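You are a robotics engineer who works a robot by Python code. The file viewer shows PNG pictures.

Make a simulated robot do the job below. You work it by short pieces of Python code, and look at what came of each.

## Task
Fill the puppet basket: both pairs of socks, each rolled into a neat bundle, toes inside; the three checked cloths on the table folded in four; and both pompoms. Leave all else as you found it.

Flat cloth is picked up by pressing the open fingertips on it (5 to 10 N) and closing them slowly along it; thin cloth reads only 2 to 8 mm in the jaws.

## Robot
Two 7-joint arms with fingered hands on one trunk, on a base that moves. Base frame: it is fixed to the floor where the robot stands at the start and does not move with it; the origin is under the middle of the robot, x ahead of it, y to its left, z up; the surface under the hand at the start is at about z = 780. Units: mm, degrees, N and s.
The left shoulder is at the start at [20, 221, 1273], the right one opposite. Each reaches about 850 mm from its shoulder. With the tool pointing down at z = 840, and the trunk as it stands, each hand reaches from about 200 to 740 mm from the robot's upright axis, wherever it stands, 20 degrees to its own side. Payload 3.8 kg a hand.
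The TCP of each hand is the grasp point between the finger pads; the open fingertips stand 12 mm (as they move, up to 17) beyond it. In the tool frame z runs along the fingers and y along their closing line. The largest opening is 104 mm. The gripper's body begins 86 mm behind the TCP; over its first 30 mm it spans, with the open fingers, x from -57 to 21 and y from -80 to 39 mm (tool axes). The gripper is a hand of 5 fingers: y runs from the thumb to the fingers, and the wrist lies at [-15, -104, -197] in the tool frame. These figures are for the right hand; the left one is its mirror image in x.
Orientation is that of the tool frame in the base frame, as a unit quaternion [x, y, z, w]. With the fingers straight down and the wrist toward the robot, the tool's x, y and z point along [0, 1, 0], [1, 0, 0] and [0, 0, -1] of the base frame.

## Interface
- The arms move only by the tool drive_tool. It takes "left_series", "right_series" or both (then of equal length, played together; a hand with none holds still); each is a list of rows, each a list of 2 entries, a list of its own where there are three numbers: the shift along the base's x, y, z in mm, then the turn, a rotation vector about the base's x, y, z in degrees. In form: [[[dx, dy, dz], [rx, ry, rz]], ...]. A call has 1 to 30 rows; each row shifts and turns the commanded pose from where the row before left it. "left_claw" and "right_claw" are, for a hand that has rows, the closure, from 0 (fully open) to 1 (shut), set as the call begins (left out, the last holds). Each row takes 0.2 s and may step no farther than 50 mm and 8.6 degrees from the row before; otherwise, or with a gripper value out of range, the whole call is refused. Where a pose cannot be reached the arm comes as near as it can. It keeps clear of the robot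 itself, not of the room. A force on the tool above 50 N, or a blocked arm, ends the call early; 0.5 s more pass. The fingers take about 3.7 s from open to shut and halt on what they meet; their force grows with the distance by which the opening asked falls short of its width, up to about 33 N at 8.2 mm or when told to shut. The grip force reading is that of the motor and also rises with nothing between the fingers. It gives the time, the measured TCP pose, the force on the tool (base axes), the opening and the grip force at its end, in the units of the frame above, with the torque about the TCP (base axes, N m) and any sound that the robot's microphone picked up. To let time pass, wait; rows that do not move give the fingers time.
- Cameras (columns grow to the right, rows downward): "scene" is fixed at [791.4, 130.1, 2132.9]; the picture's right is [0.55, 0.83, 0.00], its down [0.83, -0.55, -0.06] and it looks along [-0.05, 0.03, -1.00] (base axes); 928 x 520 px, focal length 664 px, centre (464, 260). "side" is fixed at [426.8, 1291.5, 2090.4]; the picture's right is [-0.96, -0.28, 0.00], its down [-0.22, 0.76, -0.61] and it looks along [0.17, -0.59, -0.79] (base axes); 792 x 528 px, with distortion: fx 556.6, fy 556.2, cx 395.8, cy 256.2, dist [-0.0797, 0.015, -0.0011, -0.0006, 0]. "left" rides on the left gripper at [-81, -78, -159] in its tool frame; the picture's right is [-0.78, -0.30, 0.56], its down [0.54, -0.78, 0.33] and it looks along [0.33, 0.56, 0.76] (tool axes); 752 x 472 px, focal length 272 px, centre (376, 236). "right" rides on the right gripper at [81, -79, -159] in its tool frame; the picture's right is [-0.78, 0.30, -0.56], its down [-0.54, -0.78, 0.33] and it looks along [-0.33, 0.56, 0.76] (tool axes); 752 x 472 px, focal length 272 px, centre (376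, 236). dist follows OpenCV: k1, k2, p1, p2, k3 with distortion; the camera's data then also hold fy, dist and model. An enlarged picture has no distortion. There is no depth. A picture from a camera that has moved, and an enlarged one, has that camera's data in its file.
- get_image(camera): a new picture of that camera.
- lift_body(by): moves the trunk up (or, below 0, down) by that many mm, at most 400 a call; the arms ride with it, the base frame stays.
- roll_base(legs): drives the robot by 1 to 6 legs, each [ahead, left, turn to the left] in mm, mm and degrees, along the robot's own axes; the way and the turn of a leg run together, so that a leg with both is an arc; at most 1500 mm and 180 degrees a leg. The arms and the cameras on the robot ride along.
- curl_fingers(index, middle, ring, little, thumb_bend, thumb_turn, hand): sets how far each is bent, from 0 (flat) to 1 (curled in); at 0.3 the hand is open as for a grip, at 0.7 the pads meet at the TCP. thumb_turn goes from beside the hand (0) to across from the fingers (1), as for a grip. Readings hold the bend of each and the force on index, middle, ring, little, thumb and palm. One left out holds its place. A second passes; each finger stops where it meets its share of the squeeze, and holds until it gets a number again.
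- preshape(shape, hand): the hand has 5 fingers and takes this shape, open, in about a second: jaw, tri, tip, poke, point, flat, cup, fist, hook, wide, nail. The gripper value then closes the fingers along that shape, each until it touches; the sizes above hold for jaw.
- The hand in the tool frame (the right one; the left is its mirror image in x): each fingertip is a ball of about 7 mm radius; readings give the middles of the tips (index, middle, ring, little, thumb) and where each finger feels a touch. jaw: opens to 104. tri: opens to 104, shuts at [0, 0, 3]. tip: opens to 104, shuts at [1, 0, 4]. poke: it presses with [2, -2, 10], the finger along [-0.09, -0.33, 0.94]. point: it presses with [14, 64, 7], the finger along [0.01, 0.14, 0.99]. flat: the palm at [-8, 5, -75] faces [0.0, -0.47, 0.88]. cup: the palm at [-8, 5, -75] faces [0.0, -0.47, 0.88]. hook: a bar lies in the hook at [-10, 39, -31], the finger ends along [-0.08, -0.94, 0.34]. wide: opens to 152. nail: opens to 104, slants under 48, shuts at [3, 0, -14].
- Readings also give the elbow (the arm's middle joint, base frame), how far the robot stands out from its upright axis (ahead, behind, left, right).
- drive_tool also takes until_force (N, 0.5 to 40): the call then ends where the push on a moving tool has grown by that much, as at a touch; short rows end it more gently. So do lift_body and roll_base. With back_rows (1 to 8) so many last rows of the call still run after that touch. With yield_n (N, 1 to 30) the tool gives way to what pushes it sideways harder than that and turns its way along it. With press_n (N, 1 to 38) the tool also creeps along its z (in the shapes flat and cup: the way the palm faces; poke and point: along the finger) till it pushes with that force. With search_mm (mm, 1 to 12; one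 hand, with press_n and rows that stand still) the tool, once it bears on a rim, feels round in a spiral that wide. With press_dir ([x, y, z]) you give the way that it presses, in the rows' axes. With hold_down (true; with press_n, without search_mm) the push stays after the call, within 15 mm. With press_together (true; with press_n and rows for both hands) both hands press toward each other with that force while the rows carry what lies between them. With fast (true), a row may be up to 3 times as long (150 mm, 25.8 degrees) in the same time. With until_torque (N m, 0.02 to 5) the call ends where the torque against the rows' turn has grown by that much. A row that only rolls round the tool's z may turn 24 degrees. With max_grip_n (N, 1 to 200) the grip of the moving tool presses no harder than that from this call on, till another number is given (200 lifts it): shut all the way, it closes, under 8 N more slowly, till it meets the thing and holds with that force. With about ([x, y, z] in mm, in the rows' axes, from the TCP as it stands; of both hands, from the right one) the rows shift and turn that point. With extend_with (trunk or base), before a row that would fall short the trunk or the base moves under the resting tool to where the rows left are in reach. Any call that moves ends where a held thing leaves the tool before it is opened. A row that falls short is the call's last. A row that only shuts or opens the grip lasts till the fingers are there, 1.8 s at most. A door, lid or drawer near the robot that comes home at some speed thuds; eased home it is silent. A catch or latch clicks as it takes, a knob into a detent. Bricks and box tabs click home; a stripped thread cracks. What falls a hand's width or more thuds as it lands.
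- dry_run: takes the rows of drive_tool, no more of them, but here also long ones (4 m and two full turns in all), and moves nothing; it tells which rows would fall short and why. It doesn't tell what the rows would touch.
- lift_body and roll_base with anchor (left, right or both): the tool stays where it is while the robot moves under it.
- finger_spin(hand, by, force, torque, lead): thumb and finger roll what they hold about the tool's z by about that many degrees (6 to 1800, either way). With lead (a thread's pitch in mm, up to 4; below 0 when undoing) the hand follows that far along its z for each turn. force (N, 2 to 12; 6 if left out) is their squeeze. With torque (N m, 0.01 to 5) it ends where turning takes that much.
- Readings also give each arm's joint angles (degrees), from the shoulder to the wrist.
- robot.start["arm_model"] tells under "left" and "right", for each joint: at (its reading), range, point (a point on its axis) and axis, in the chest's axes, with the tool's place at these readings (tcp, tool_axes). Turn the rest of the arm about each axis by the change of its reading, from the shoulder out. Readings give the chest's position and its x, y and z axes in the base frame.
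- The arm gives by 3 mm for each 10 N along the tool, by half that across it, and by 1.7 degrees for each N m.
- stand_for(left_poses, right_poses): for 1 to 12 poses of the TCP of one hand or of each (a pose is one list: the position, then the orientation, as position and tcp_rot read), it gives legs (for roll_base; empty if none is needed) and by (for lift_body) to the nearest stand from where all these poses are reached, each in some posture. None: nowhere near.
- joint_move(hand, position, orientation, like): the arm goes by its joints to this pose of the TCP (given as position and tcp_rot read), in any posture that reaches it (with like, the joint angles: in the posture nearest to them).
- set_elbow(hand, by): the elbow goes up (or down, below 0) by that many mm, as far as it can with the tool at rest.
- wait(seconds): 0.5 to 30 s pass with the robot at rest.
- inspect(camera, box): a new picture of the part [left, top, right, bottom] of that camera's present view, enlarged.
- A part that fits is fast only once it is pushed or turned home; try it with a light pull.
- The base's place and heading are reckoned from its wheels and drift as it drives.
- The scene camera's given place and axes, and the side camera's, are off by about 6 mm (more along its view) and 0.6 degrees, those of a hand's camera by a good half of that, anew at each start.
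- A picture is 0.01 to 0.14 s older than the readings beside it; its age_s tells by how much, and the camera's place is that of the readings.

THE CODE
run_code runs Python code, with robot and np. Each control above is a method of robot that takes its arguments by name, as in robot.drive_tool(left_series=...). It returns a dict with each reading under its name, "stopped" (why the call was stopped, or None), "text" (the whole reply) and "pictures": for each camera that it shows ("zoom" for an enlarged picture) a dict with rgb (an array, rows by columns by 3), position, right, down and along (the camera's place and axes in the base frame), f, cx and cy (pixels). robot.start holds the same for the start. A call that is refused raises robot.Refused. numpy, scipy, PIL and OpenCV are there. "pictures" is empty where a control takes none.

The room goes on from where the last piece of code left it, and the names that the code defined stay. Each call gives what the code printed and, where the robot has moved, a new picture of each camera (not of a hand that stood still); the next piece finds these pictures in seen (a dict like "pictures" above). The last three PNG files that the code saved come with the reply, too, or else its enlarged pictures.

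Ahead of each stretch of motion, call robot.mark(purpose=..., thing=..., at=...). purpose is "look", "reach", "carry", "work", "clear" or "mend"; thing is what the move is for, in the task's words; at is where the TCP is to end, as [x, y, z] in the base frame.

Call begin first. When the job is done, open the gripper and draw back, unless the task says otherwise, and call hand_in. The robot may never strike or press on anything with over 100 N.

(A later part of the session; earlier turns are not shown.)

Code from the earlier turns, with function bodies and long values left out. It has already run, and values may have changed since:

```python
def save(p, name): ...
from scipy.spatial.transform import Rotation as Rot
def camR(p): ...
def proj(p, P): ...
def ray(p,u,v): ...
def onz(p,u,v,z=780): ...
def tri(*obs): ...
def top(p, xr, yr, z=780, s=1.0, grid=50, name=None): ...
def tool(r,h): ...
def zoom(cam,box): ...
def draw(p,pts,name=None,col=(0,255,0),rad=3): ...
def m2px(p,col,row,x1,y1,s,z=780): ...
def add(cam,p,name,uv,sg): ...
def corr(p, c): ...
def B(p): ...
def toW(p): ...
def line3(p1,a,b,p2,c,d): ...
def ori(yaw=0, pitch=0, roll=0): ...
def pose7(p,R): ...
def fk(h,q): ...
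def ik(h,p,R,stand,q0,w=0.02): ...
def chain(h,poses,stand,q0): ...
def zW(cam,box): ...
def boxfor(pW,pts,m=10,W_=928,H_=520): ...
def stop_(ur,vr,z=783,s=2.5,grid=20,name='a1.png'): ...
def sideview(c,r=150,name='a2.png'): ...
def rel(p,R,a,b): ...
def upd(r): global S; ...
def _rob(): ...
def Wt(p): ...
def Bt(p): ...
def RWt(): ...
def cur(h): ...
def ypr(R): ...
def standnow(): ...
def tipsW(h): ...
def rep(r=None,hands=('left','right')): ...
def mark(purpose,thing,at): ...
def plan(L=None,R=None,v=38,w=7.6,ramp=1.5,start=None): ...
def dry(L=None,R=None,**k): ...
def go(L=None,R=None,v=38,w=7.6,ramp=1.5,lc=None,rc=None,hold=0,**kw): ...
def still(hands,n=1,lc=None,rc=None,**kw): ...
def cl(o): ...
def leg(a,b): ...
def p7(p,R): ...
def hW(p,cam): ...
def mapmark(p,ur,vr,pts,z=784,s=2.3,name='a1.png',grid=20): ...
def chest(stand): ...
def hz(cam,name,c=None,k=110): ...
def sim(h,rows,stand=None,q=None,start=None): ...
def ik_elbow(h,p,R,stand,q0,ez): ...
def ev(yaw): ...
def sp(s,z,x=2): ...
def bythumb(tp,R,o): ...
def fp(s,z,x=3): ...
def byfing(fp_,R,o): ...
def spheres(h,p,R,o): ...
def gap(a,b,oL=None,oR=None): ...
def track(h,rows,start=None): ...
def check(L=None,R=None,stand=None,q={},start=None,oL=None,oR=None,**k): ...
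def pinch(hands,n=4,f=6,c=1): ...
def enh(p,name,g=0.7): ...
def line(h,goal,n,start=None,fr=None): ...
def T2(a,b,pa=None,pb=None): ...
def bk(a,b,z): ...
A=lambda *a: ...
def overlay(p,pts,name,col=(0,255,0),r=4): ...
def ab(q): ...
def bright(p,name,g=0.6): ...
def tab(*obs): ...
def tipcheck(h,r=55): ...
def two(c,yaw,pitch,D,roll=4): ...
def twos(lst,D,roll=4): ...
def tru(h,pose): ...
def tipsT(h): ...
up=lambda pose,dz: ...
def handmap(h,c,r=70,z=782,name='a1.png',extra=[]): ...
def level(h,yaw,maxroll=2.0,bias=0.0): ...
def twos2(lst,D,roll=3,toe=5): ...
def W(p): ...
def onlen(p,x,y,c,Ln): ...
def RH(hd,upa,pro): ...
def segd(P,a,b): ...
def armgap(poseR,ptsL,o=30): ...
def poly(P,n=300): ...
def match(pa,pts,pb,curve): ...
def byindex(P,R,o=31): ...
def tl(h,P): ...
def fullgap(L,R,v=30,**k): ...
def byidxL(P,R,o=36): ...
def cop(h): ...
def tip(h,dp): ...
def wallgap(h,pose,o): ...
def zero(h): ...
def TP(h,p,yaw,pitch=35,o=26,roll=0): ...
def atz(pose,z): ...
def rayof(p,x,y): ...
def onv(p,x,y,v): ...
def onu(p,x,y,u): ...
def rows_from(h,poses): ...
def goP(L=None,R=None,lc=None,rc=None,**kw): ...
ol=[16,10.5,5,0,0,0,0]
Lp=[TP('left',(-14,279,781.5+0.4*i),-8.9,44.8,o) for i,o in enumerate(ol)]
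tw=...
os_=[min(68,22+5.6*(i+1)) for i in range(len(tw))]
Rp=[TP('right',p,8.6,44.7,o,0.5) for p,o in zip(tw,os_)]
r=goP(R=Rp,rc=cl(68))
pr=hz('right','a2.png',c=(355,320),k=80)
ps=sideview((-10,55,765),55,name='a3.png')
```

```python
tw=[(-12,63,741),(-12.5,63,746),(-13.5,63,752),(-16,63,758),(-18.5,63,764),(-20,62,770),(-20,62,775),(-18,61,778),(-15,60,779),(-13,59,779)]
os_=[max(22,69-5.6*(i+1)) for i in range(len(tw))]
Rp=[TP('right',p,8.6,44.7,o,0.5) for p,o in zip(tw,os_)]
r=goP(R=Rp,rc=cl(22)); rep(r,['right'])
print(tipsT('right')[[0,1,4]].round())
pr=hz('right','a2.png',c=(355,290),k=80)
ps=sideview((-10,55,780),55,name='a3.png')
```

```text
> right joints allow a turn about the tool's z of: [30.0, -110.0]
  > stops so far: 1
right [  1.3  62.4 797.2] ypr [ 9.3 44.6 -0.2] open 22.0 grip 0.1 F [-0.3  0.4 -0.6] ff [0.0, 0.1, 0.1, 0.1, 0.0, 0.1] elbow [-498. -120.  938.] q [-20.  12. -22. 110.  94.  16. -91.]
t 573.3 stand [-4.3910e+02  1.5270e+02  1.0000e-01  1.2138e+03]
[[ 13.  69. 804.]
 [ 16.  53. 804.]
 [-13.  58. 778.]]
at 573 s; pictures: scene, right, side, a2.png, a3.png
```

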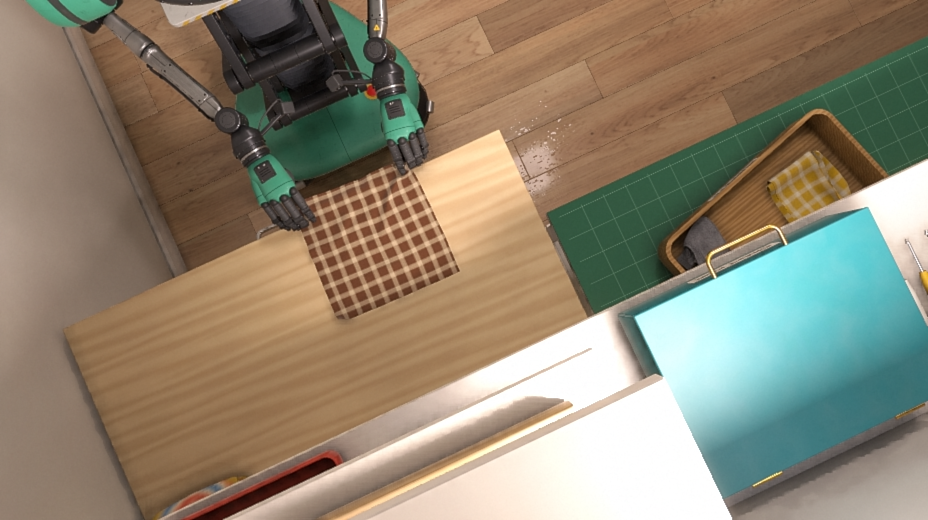

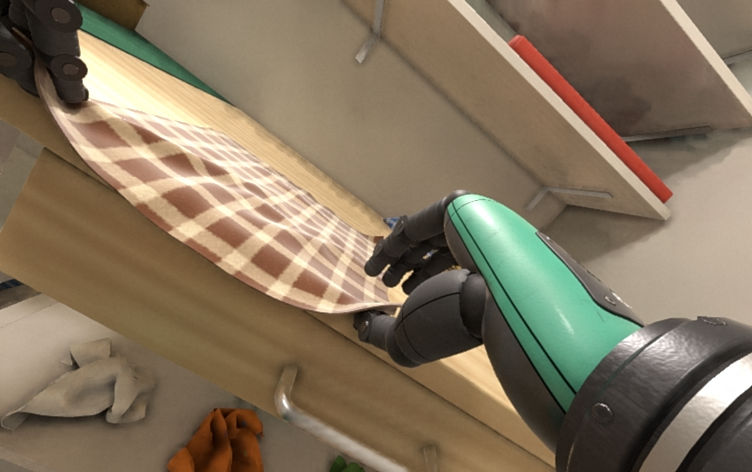

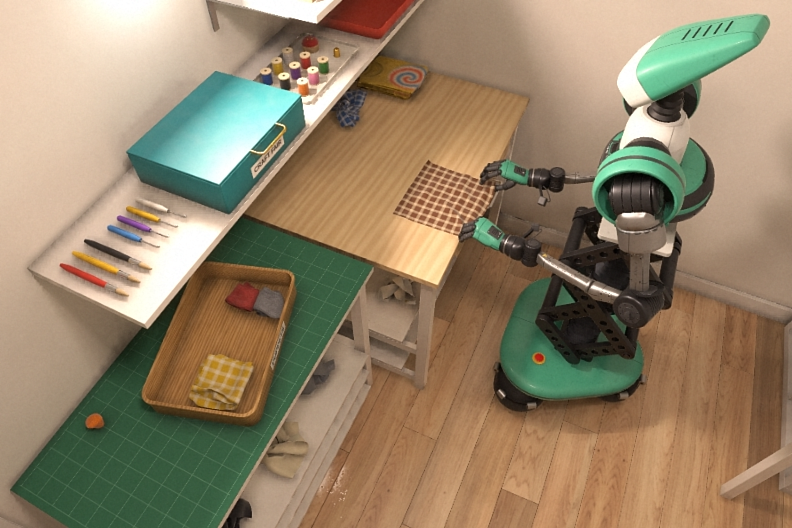

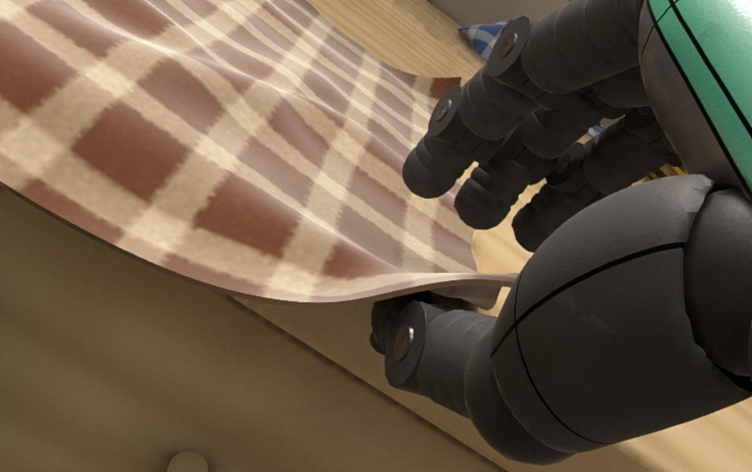

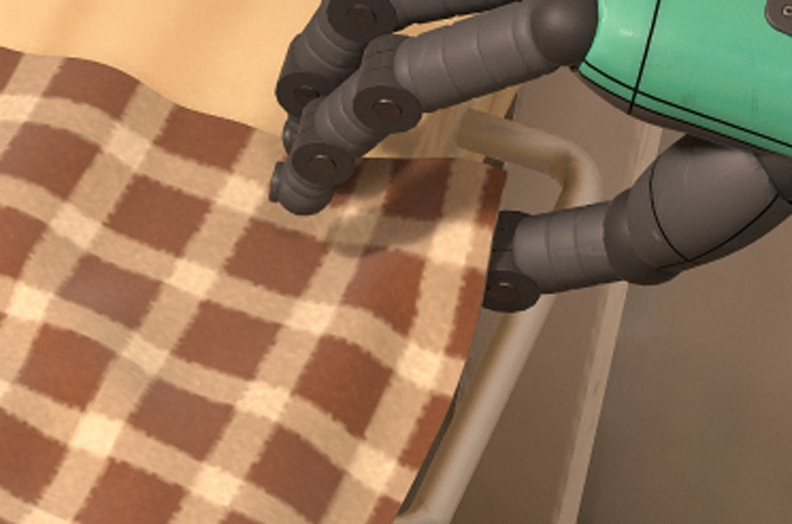

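```python
ol=[16,10.5,5,0,0,0,0]
Rp=[TP('right',(-14,57,779+0.4*i),8.8,44.7,o,0.3) for i,o in enumerate(ol)]
mark('reach','brown checked cloth',Rp[-1][0])
r=goP(R=Rp,rc=1.0); rep(r)
print(tipsW('left')[[0,1,4]].round(),tipsT('right')[[0,1,4]].round())
pr=hz('right','a2.png',c=(365,275),k=80)
ps=sideview((-10,55,780),55,name='a3.png')
stop_((-60,260),(-20,340),z=786,s=2.6,grid=20,name='a1.png')
```

```text
> right joints allow a turn about the tool's z of: [30.0, -110.0]
  > stops so far: 1
left [-11.1 278.9 791.3] ypr [-9.  44.8  0.1] open 0.0 grip 32.5 F [-1.1 -1.6 -1.6] ff [0.0, 0.0, 0.0, 0.2, 0.1, 0.0] elbow [-512.  448.  949.] q [-24.  17. -18. 111. -94. -14. 102.]
right [ -7.3  60.4 792.9] ypr [ 8.3 45.   0.4] open 0.0 grip 33.2 F [0.1 0.7 0.4] ff [0.0, 0.1, 0.0, 0.1, 0.0, 0.1] elbow [-503. -126.  941.] q [-21.  13. -23. 110.  88.  18. -84.]
t 575.3 stand [-4.3910e+02  1.5270e+02  1.0000e-01  1.2138e+03]
[[ -3. 271. 793.]
 [-10. 291. 788.]
 [-10. 278. 790.]] [[ -7.  65. 789.]
 [ -5.  47. 787.]
 [-14.  58. 779.]]
at 576 s; pictures: scene, right, side, a2.png, a3.png, a1.png
```

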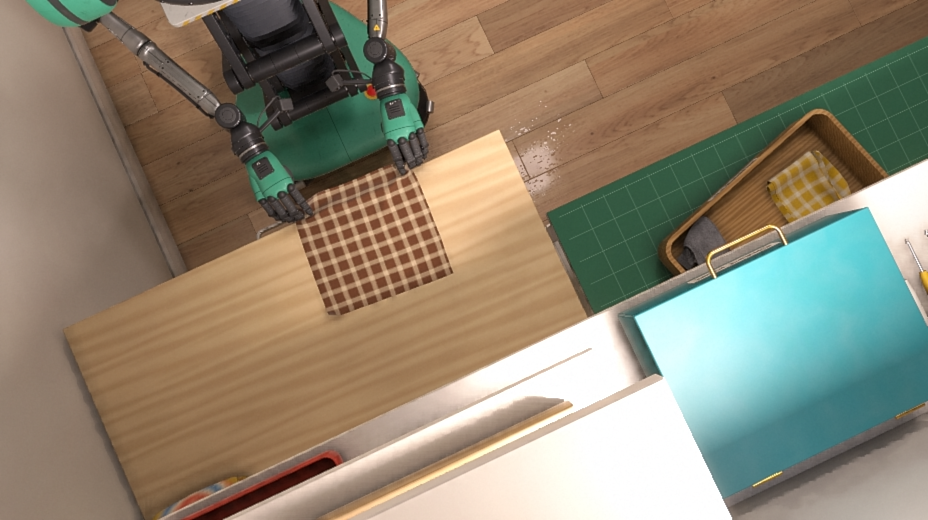

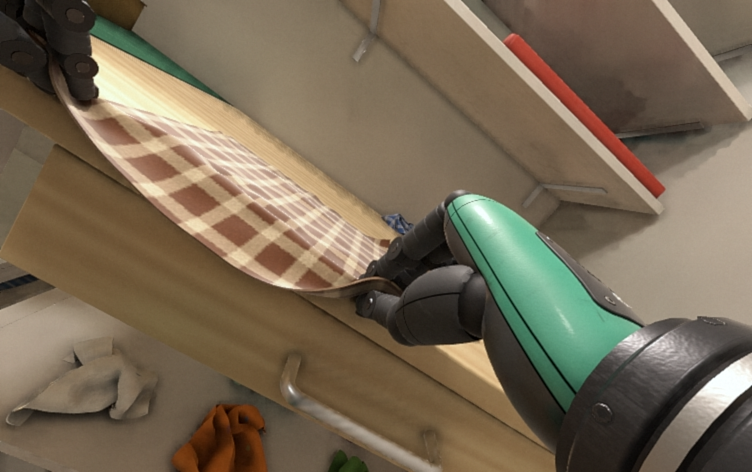

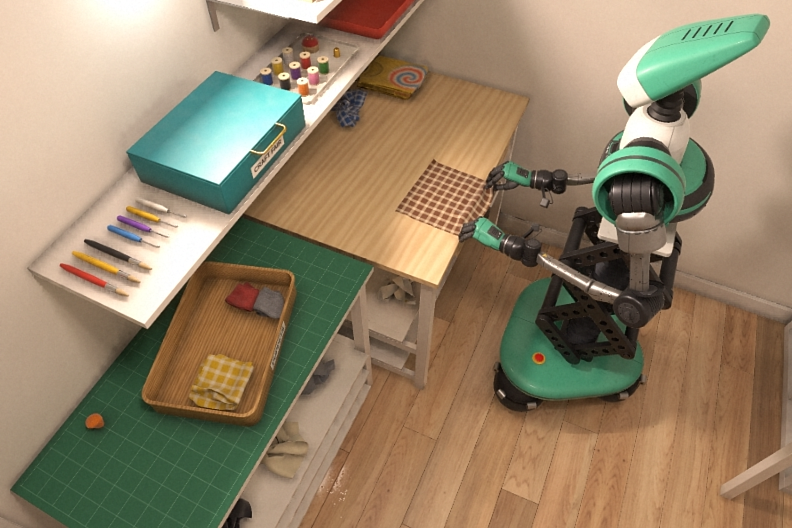

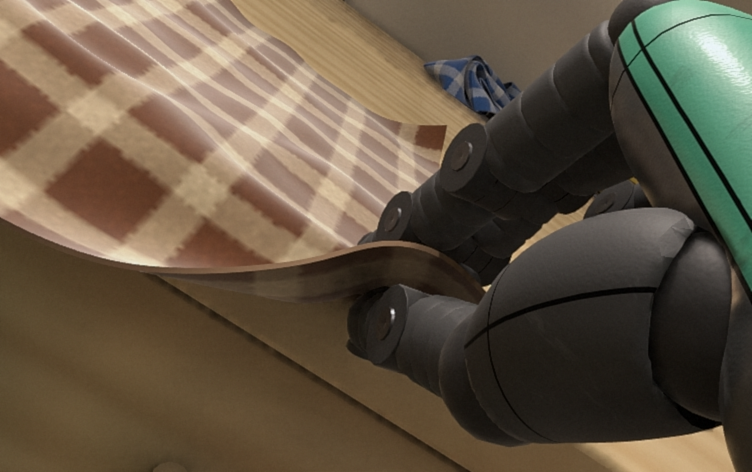

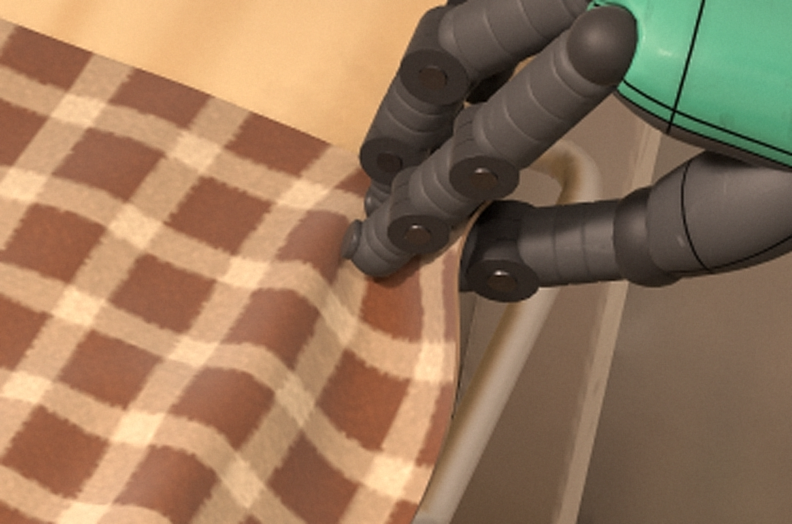

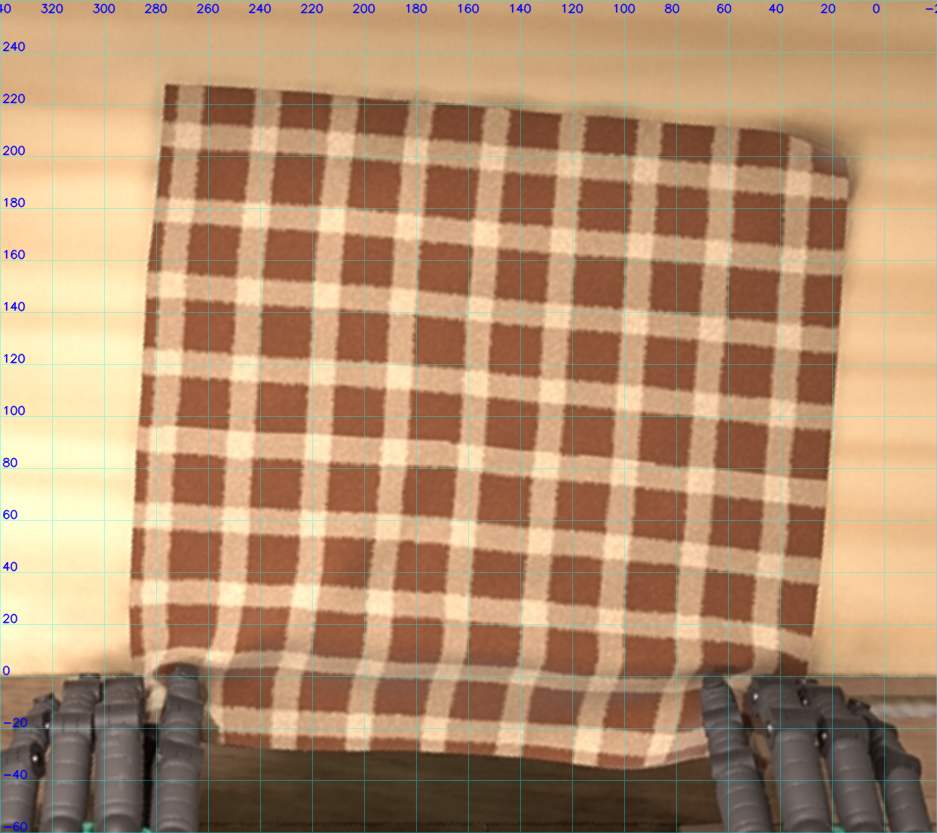

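```python
cL=cur('left'); cR=cur('right')
RL,RR=cL[1],cR[1]
vL,vR=278.,60.
def both(u,z,du=0,dz=0,dp=0):
    q=Rot.from_rotvec([0,-np.radians(dp),0])
    return (np.array([u,vL,z]),q*RL),(np.array([u+4+du,vR,z+3+dz]),q*RR)
lift=[both(-8,815),both(25,900,0,-4),both(70,990,0,-10),both(100,1034,0,-12)]
lay=[both(125,1020,0,-12),both(165,1004,0,-12),both(215,975,-3,-9),both(260,932,-5,-7),both(295,895,-6,-6)]
back=[both(270,886,0,-4),both(240,866,5,-2),both(215,842,9),both(198,820,11),both(188,804,11)]
allw=lift+lay+back
print(check(L=[a for a,b in allw],R=[b for a,b in allw],oL=0,oR=0))
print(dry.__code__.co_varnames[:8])
try: print(dry(L=[a for a,b in lift+lay],R=[b for a,b in lift+lay]))
except Exception as e: print(e)
```

```text
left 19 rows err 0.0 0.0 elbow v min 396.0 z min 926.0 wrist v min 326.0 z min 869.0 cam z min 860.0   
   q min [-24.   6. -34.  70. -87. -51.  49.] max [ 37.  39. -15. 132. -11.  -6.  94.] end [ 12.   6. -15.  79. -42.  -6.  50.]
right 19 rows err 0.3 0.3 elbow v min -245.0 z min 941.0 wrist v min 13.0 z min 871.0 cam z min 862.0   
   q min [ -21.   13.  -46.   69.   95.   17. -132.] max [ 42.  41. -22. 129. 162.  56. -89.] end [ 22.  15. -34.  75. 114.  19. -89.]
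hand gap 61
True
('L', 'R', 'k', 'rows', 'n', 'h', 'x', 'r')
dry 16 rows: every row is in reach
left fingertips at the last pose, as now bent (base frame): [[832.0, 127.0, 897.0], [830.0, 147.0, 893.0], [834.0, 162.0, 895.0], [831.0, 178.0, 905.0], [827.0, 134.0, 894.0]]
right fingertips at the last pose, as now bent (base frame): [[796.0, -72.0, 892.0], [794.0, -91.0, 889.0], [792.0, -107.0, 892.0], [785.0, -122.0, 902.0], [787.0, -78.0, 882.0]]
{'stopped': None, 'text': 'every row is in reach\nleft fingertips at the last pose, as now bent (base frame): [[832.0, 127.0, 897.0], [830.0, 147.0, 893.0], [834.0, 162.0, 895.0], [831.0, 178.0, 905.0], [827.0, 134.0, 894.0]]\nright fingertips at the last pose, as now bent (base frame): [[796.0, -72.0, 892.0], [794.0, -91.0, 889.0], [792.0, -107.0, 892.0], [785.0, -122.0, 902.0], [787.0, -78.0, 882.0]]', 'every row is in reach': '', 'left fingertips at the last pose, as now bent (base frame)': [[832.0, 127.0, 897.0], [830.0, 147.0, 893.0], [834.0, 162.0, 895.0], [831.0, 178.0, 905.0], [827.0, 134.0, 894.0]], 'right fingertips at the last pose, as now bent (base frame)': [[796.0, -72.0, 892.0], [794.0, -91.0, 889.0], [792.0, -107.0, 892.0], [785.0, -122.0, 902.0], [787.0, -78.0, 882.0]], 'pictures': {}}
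at 576 s; pictures: scene, side
```

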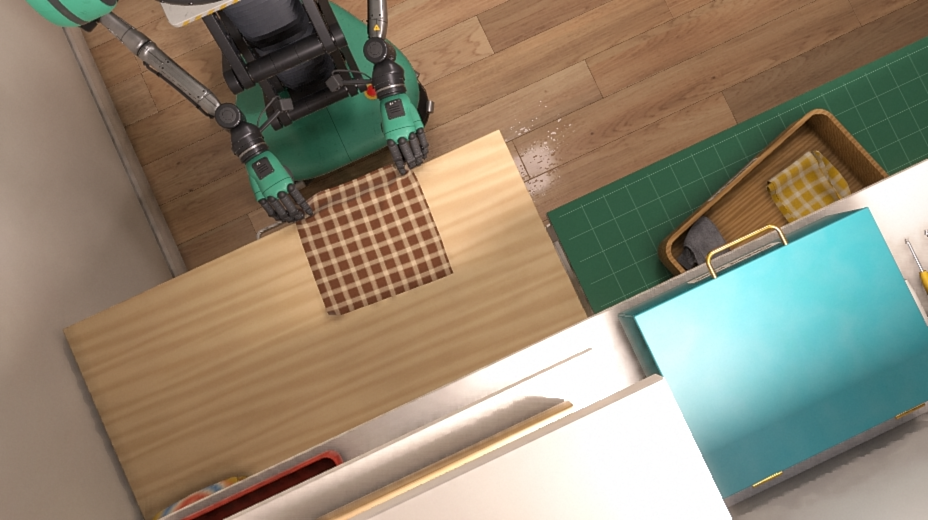

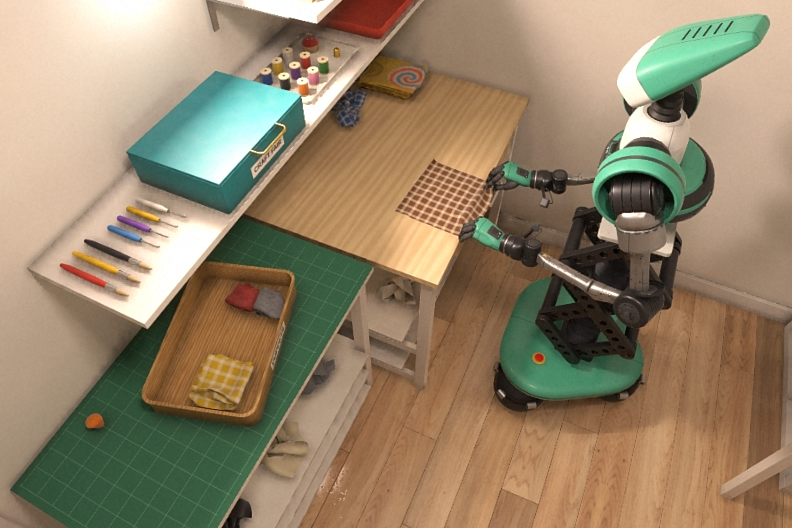

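```python
mark('work','brown checked cloth',lift[-1][0][0])
r=go(L=[a for a,b in lift],R=[b for a,b in lift],v=30); rep(r)
ps=sideview((110,170,890),220,name='a3.png')
```

```text
> left joints allow a turn about the tool's z of: [290.0, -80.0]
  > right joints allow a turn about the tool's z of: [60.0, 0.0]
  > stops so far: 1
left [  99.5  277.6 1034.1] ypr [-8.7 44.7  0.2] open 0.0 grip 33.3 F [-0.7 -1.8 -2. ] ff [0.0, 0.0, 0.0, 0.0, 0.1, 0.1] elbow [-330.  535.  978.] q [ 16.  37. -27. 130. -10. -51.  47.]
right [ 104.2   59.8 1024.8] ypr [ 8.1 45.1  0.5] open 0.0 grip 33.0 F [-0.5  0.4 -0.6] ff [0.0, 0.1, 0.1, 0.0, 0.0, 0.0] elbow [-324. -191.  954.] q [  16.   27.  -30.  127.  163.   51. -137.]
t 578.5 stand [-4.3910e+02  1.5270e+02  1.0000e-01  1.2134e+03]
at 579 s; pictures: scene, right, left, side, a3.png
```

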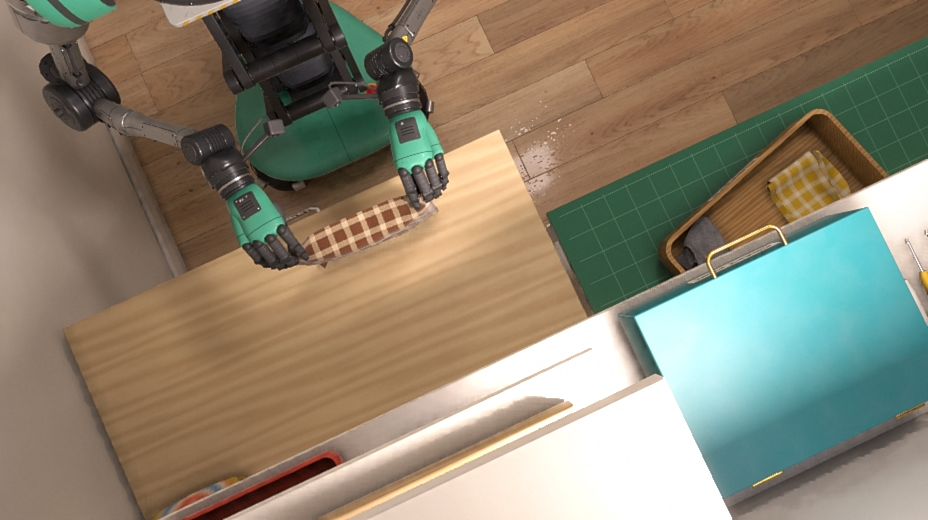

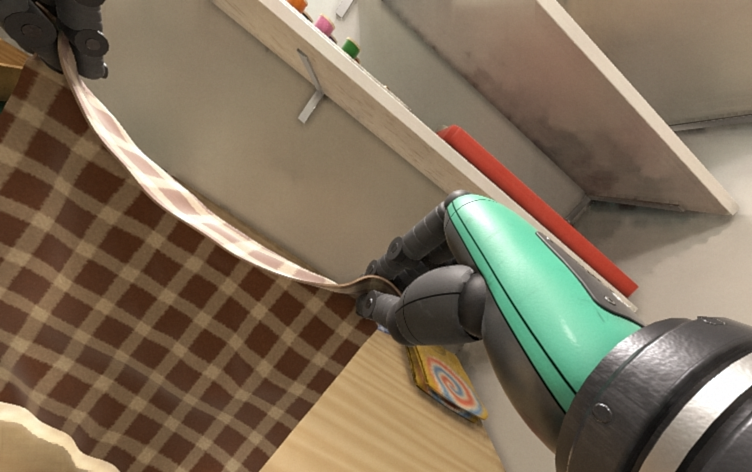

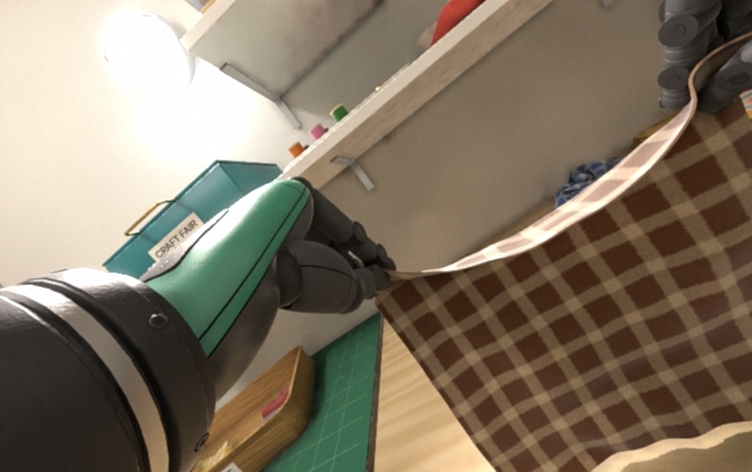

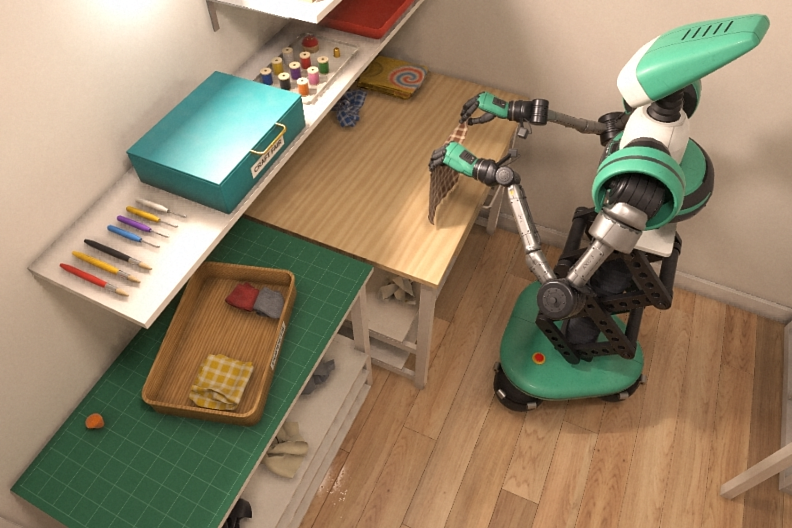

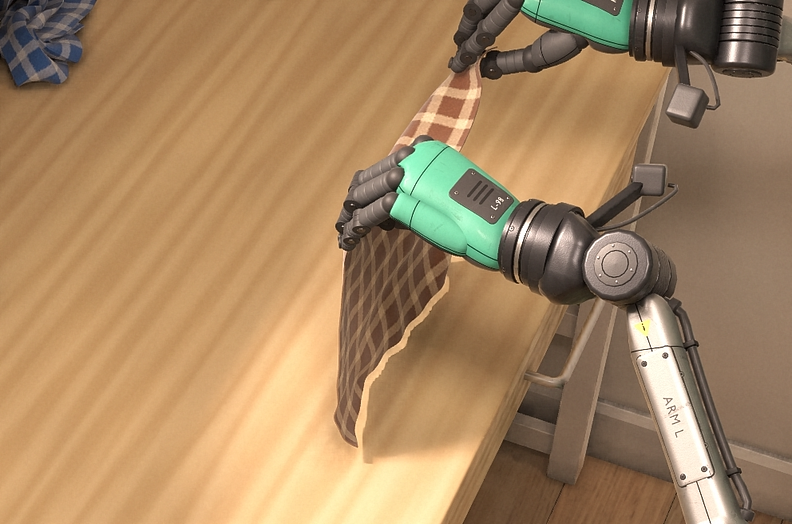

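```python
mark('work','brown checked cloth',lay[-1][0][0])
r=go(L=[a for a,b in lay],R=[b for a,b in lay],v=24); rep(r)
ps=sideview((230,170,820),190,name='a3.png')
stop_((60,380),(-20,340),z=783,s=2.6,grid=20,name='a1.png')
```

```text
> left joints allow a turn about the tool's z of: [100.0, -30.0]
  > right joints allow a turn about the tool's z of: [60.0, -100.0]
  > stops so far: 1
left [295.8 279.  895.1] ypr [-9.2 45.3  0.1] open 0.0 grip 32.8 F [-1.  -1.8 -2. ] ff [0.0, 0.0, 0.1, 0.0, 0.1, 0.1] elbow [-228.  422.  981.] q [ 37.  13. -28.  66. -24. -13.  48.]
right [292.7  60.6 892.1] ypr [ 8.3 44.9  0.4] open 0.0 grip 33.2 F [-0.6  0.3 -0.1] ff [0.0, 0.1, 0.0, 0.0, 0.0, 0.0] elbow [-221. -106.  982.] q [  38.   10.  -32.   65.  145.   17. -120.]
t 581.5 stand [-4.3910e+02  1.5270e+02  1.0000e-01  1.2135e+03]
at 581 s; pictures: scene, right, left, side, a3.png, a1.png
```

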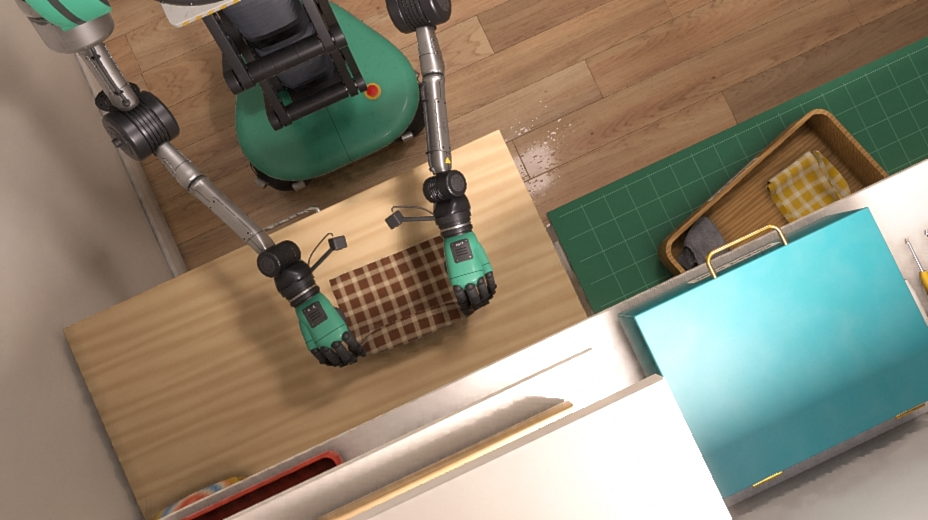

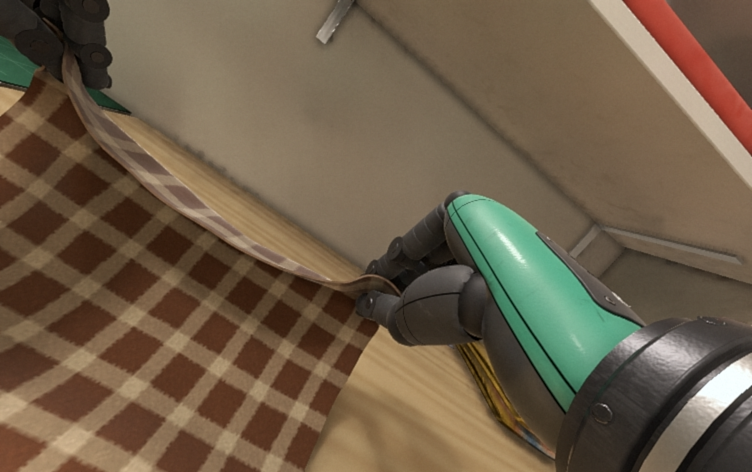

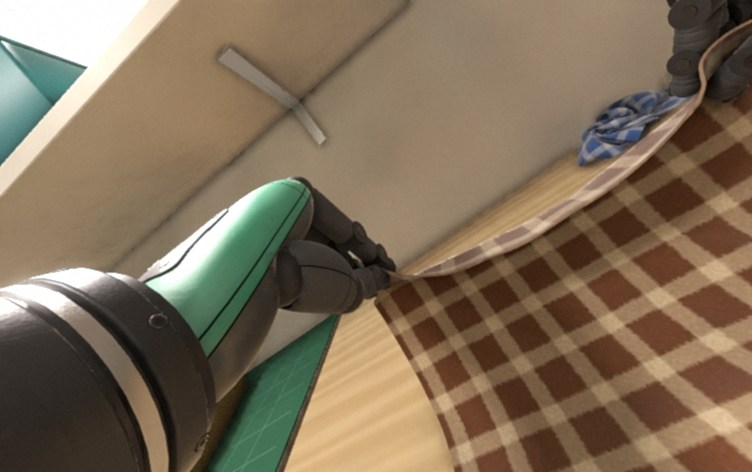

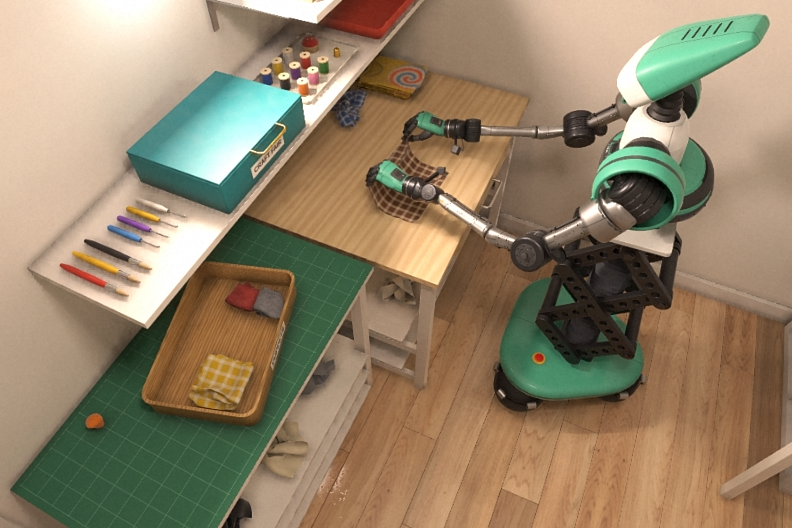

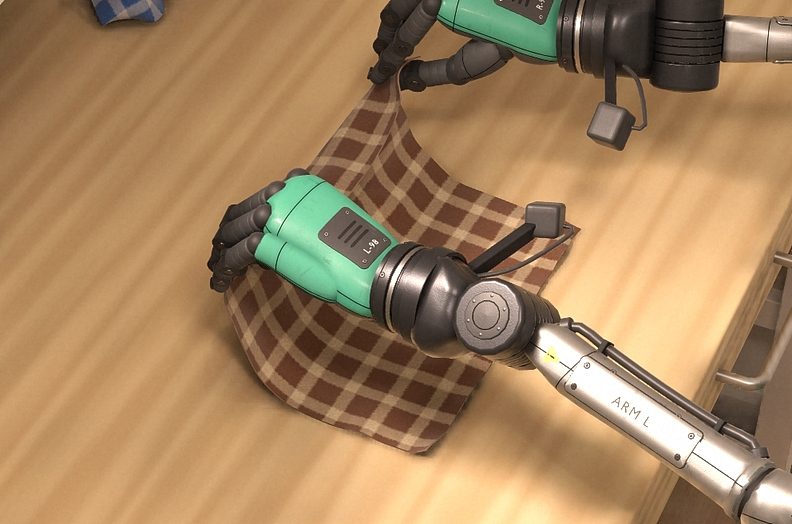

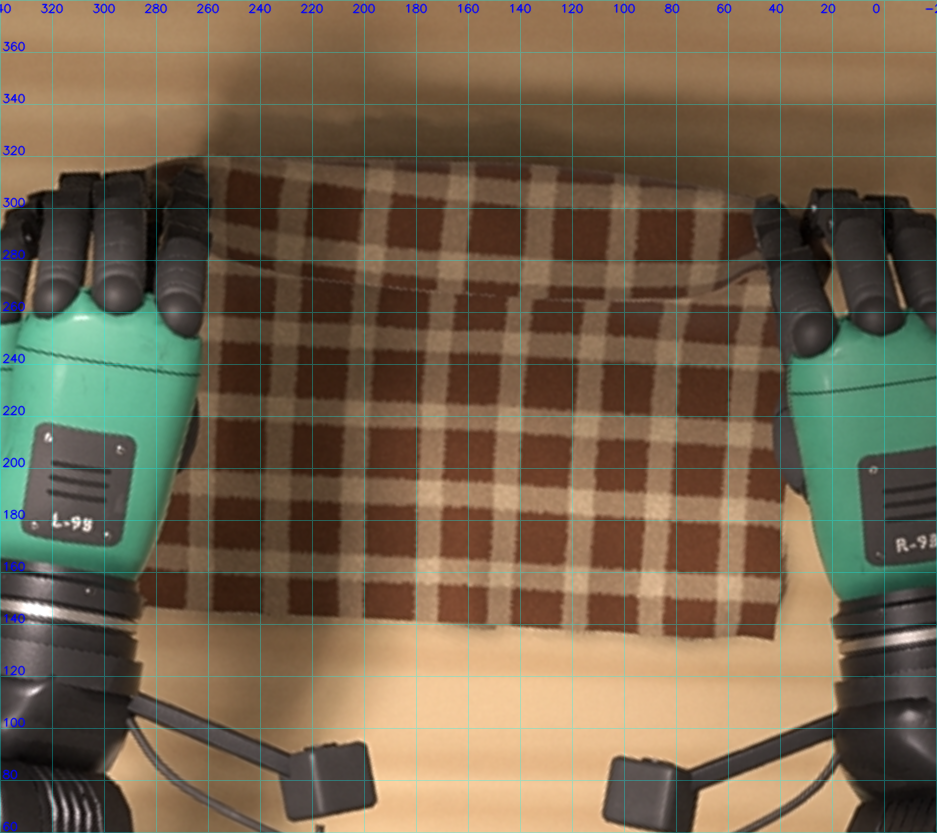

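```python
print(onz(ps,425,455,782),onz(ps,580,228,782))
Lw=[(np.array(p,float),RL) for p in [(268,282,886),(238,286,866),(212,289,843),(192,291,821),(177,292,805)]]
Rw=[(np.array(p,float),RR) for p in [(270,63,885),(243,66,867),(218,69,845),(199,70.5,823),(185,71.5,807)]]
mark('work','brown checked cloth',Lw[-1][0])
r=go(L=Lw,R=Rw,v=18); rep(r)
ps=sideview((210,170,800),170,name='a3.png')
stop_((60,380),(-20,340),z=785,s=2.6,grid=20,name='a1.png')
```

```text
[152.38075995 298.93616891 782.        ] [135.18814977  40.60811095 782.        ]
  > left joints allow a turn about the tool's z of: [310.0, -20.0]
  > right joints allow a turn about the tool's z of: [60.0, -290.0]
  > stops so far: 1
left [176.9 291.4 804.9] ypr [-8.4 44.2 -0.3] open 0.0 grip 32.7 F [-1.1 -1.6 -1.7] ff [0.0, 0.0, 0.0, 0.1, 0.0, 0.0] elbow [-348.  412.  925.] q [ 10.  10. -16.  83. -37.  -7.  48.]
right [185.5  70.5 807.1] ypr [ 8.2 44.9  0.5] open 0.0 grip 33.0 F [-0.7  0.4 -0.2] ff [0.0, 0.0, 0.0, 0.0, 0.1, 0.0] elbow [-312. -122.  935.] q [ 18.  13. -32.  79. 115.  20. -95.]
t 583.9 stand [-4.3910e+02  1.5270e+02  1.0000e-01  1.2133e+03]
at 584 s; pictures: scene, right, left, side, a3.png, a1.png
```

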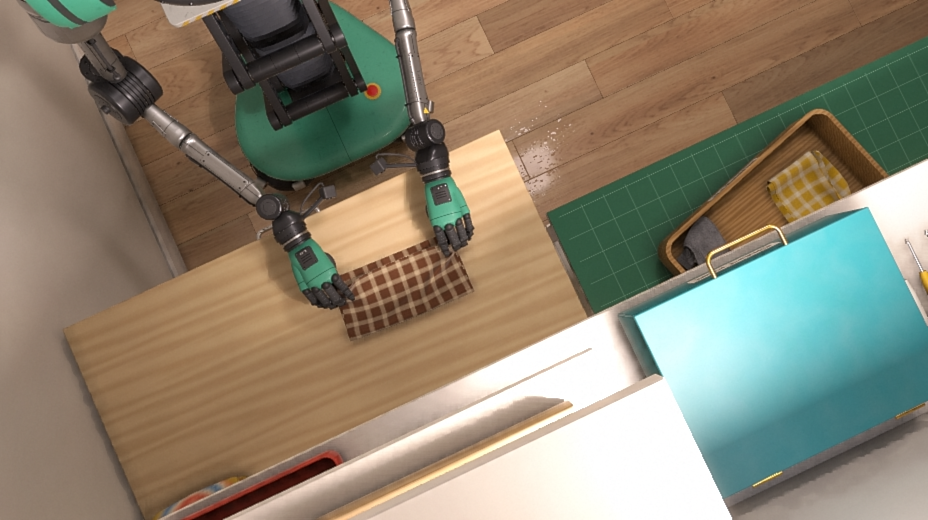

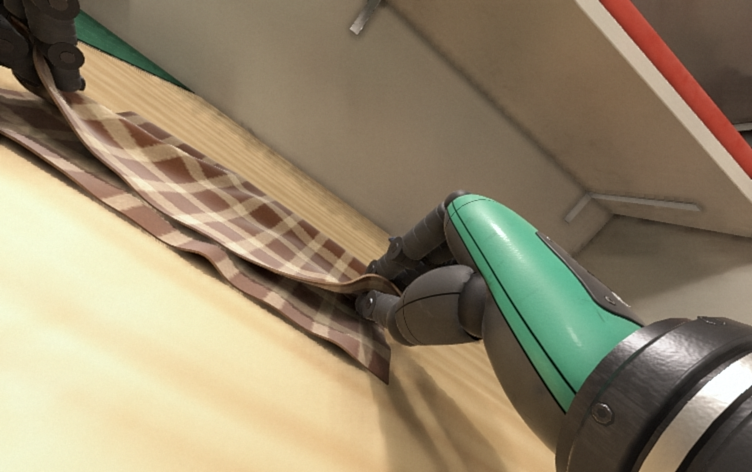

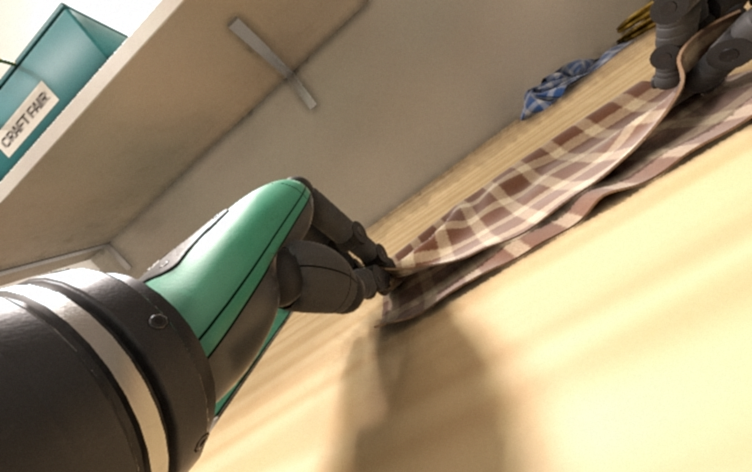

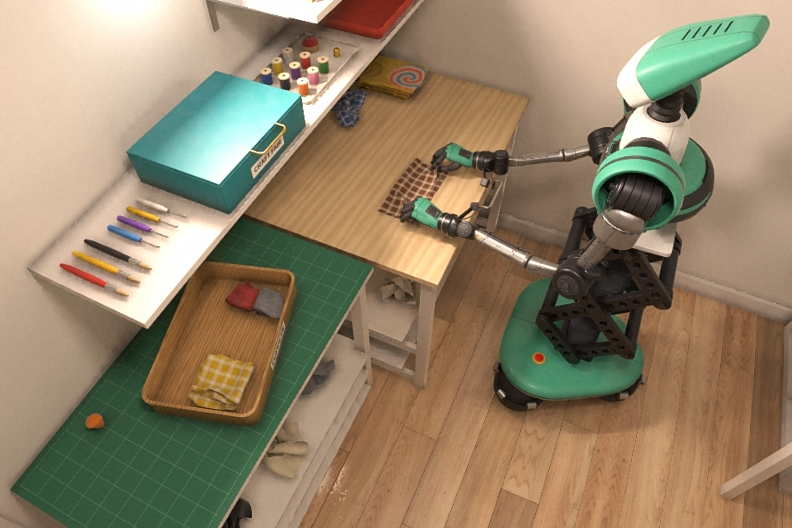

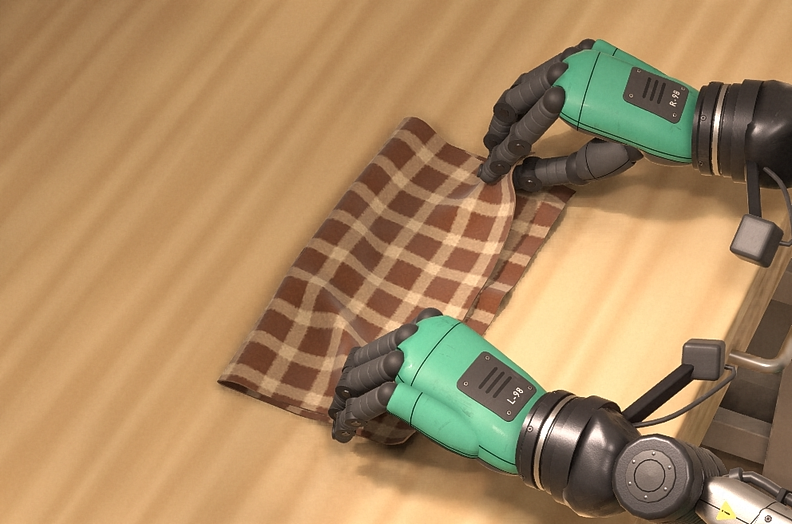

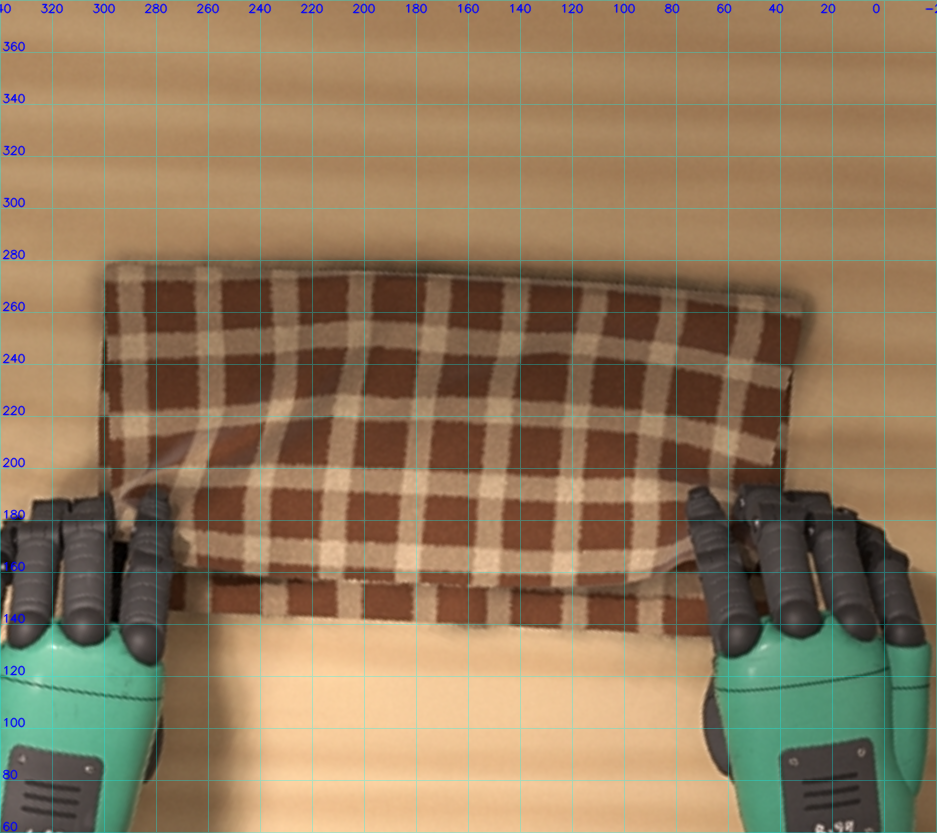

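```python
cL=cur('left'); cR=cur('right')
mark('work','brown checked cloth',cL[0]+[-11,-5,-2])
r=go(L=[(cL[0]+[-11,-5,-3],cL[1])],R=[(cR[0]+[-15,-5,-3],cR[1])],v=8); rep(r)
print(tipsW('left')[[0,1,4]].round(),tipsT('right')[[0,1,4]].round())
stop_((60,380),(-20,340),z=785,s=2.6,grid=20,name='a1.png')
```

```text
> left joints allow a turn about the tool's z of: [310.0, -20.0]
  > right joints allow a turn about the tool's z of: [60.0, -290.0]
  > stops so far: 1
left [166.2 286.4 802.2] ypr [-8.4 44.3 -0.2] open 0.0 grip 33.5 F [-0.9 -1.4 -1.5] ff [0.0, 0.0, 0.0, 0.0, 0.0, 0.0] elbow [-359.  407.  922.] q [  8.   8. -15.  85. -38.  -7.  48.]
right [170.9  66.  804. ] ypr [ 8.2 44.9  0.5] open 0.0 grip 33.1 F [-0.3  0.6 -0.4] ff [0.1, 0.1, 0.0, 0.0, 0.0, 0.1] elbow [-325. -129.  933.] q [ 15.  14. -32.  82. 115.  20. -94.]
t 584.9 stand [-4.3910e+02  1.5270e+02  1.0000e-01  1.2133e+03]
[[174. 278. 804.]
 [168. 299. 799.]
 [168. 285. 800.]] [[172.  71. 800.]
 [172.  53. 797.]
 [163.  64. 792.]]
at 585 s; pictures: scene, right, left, side, a1.png
```

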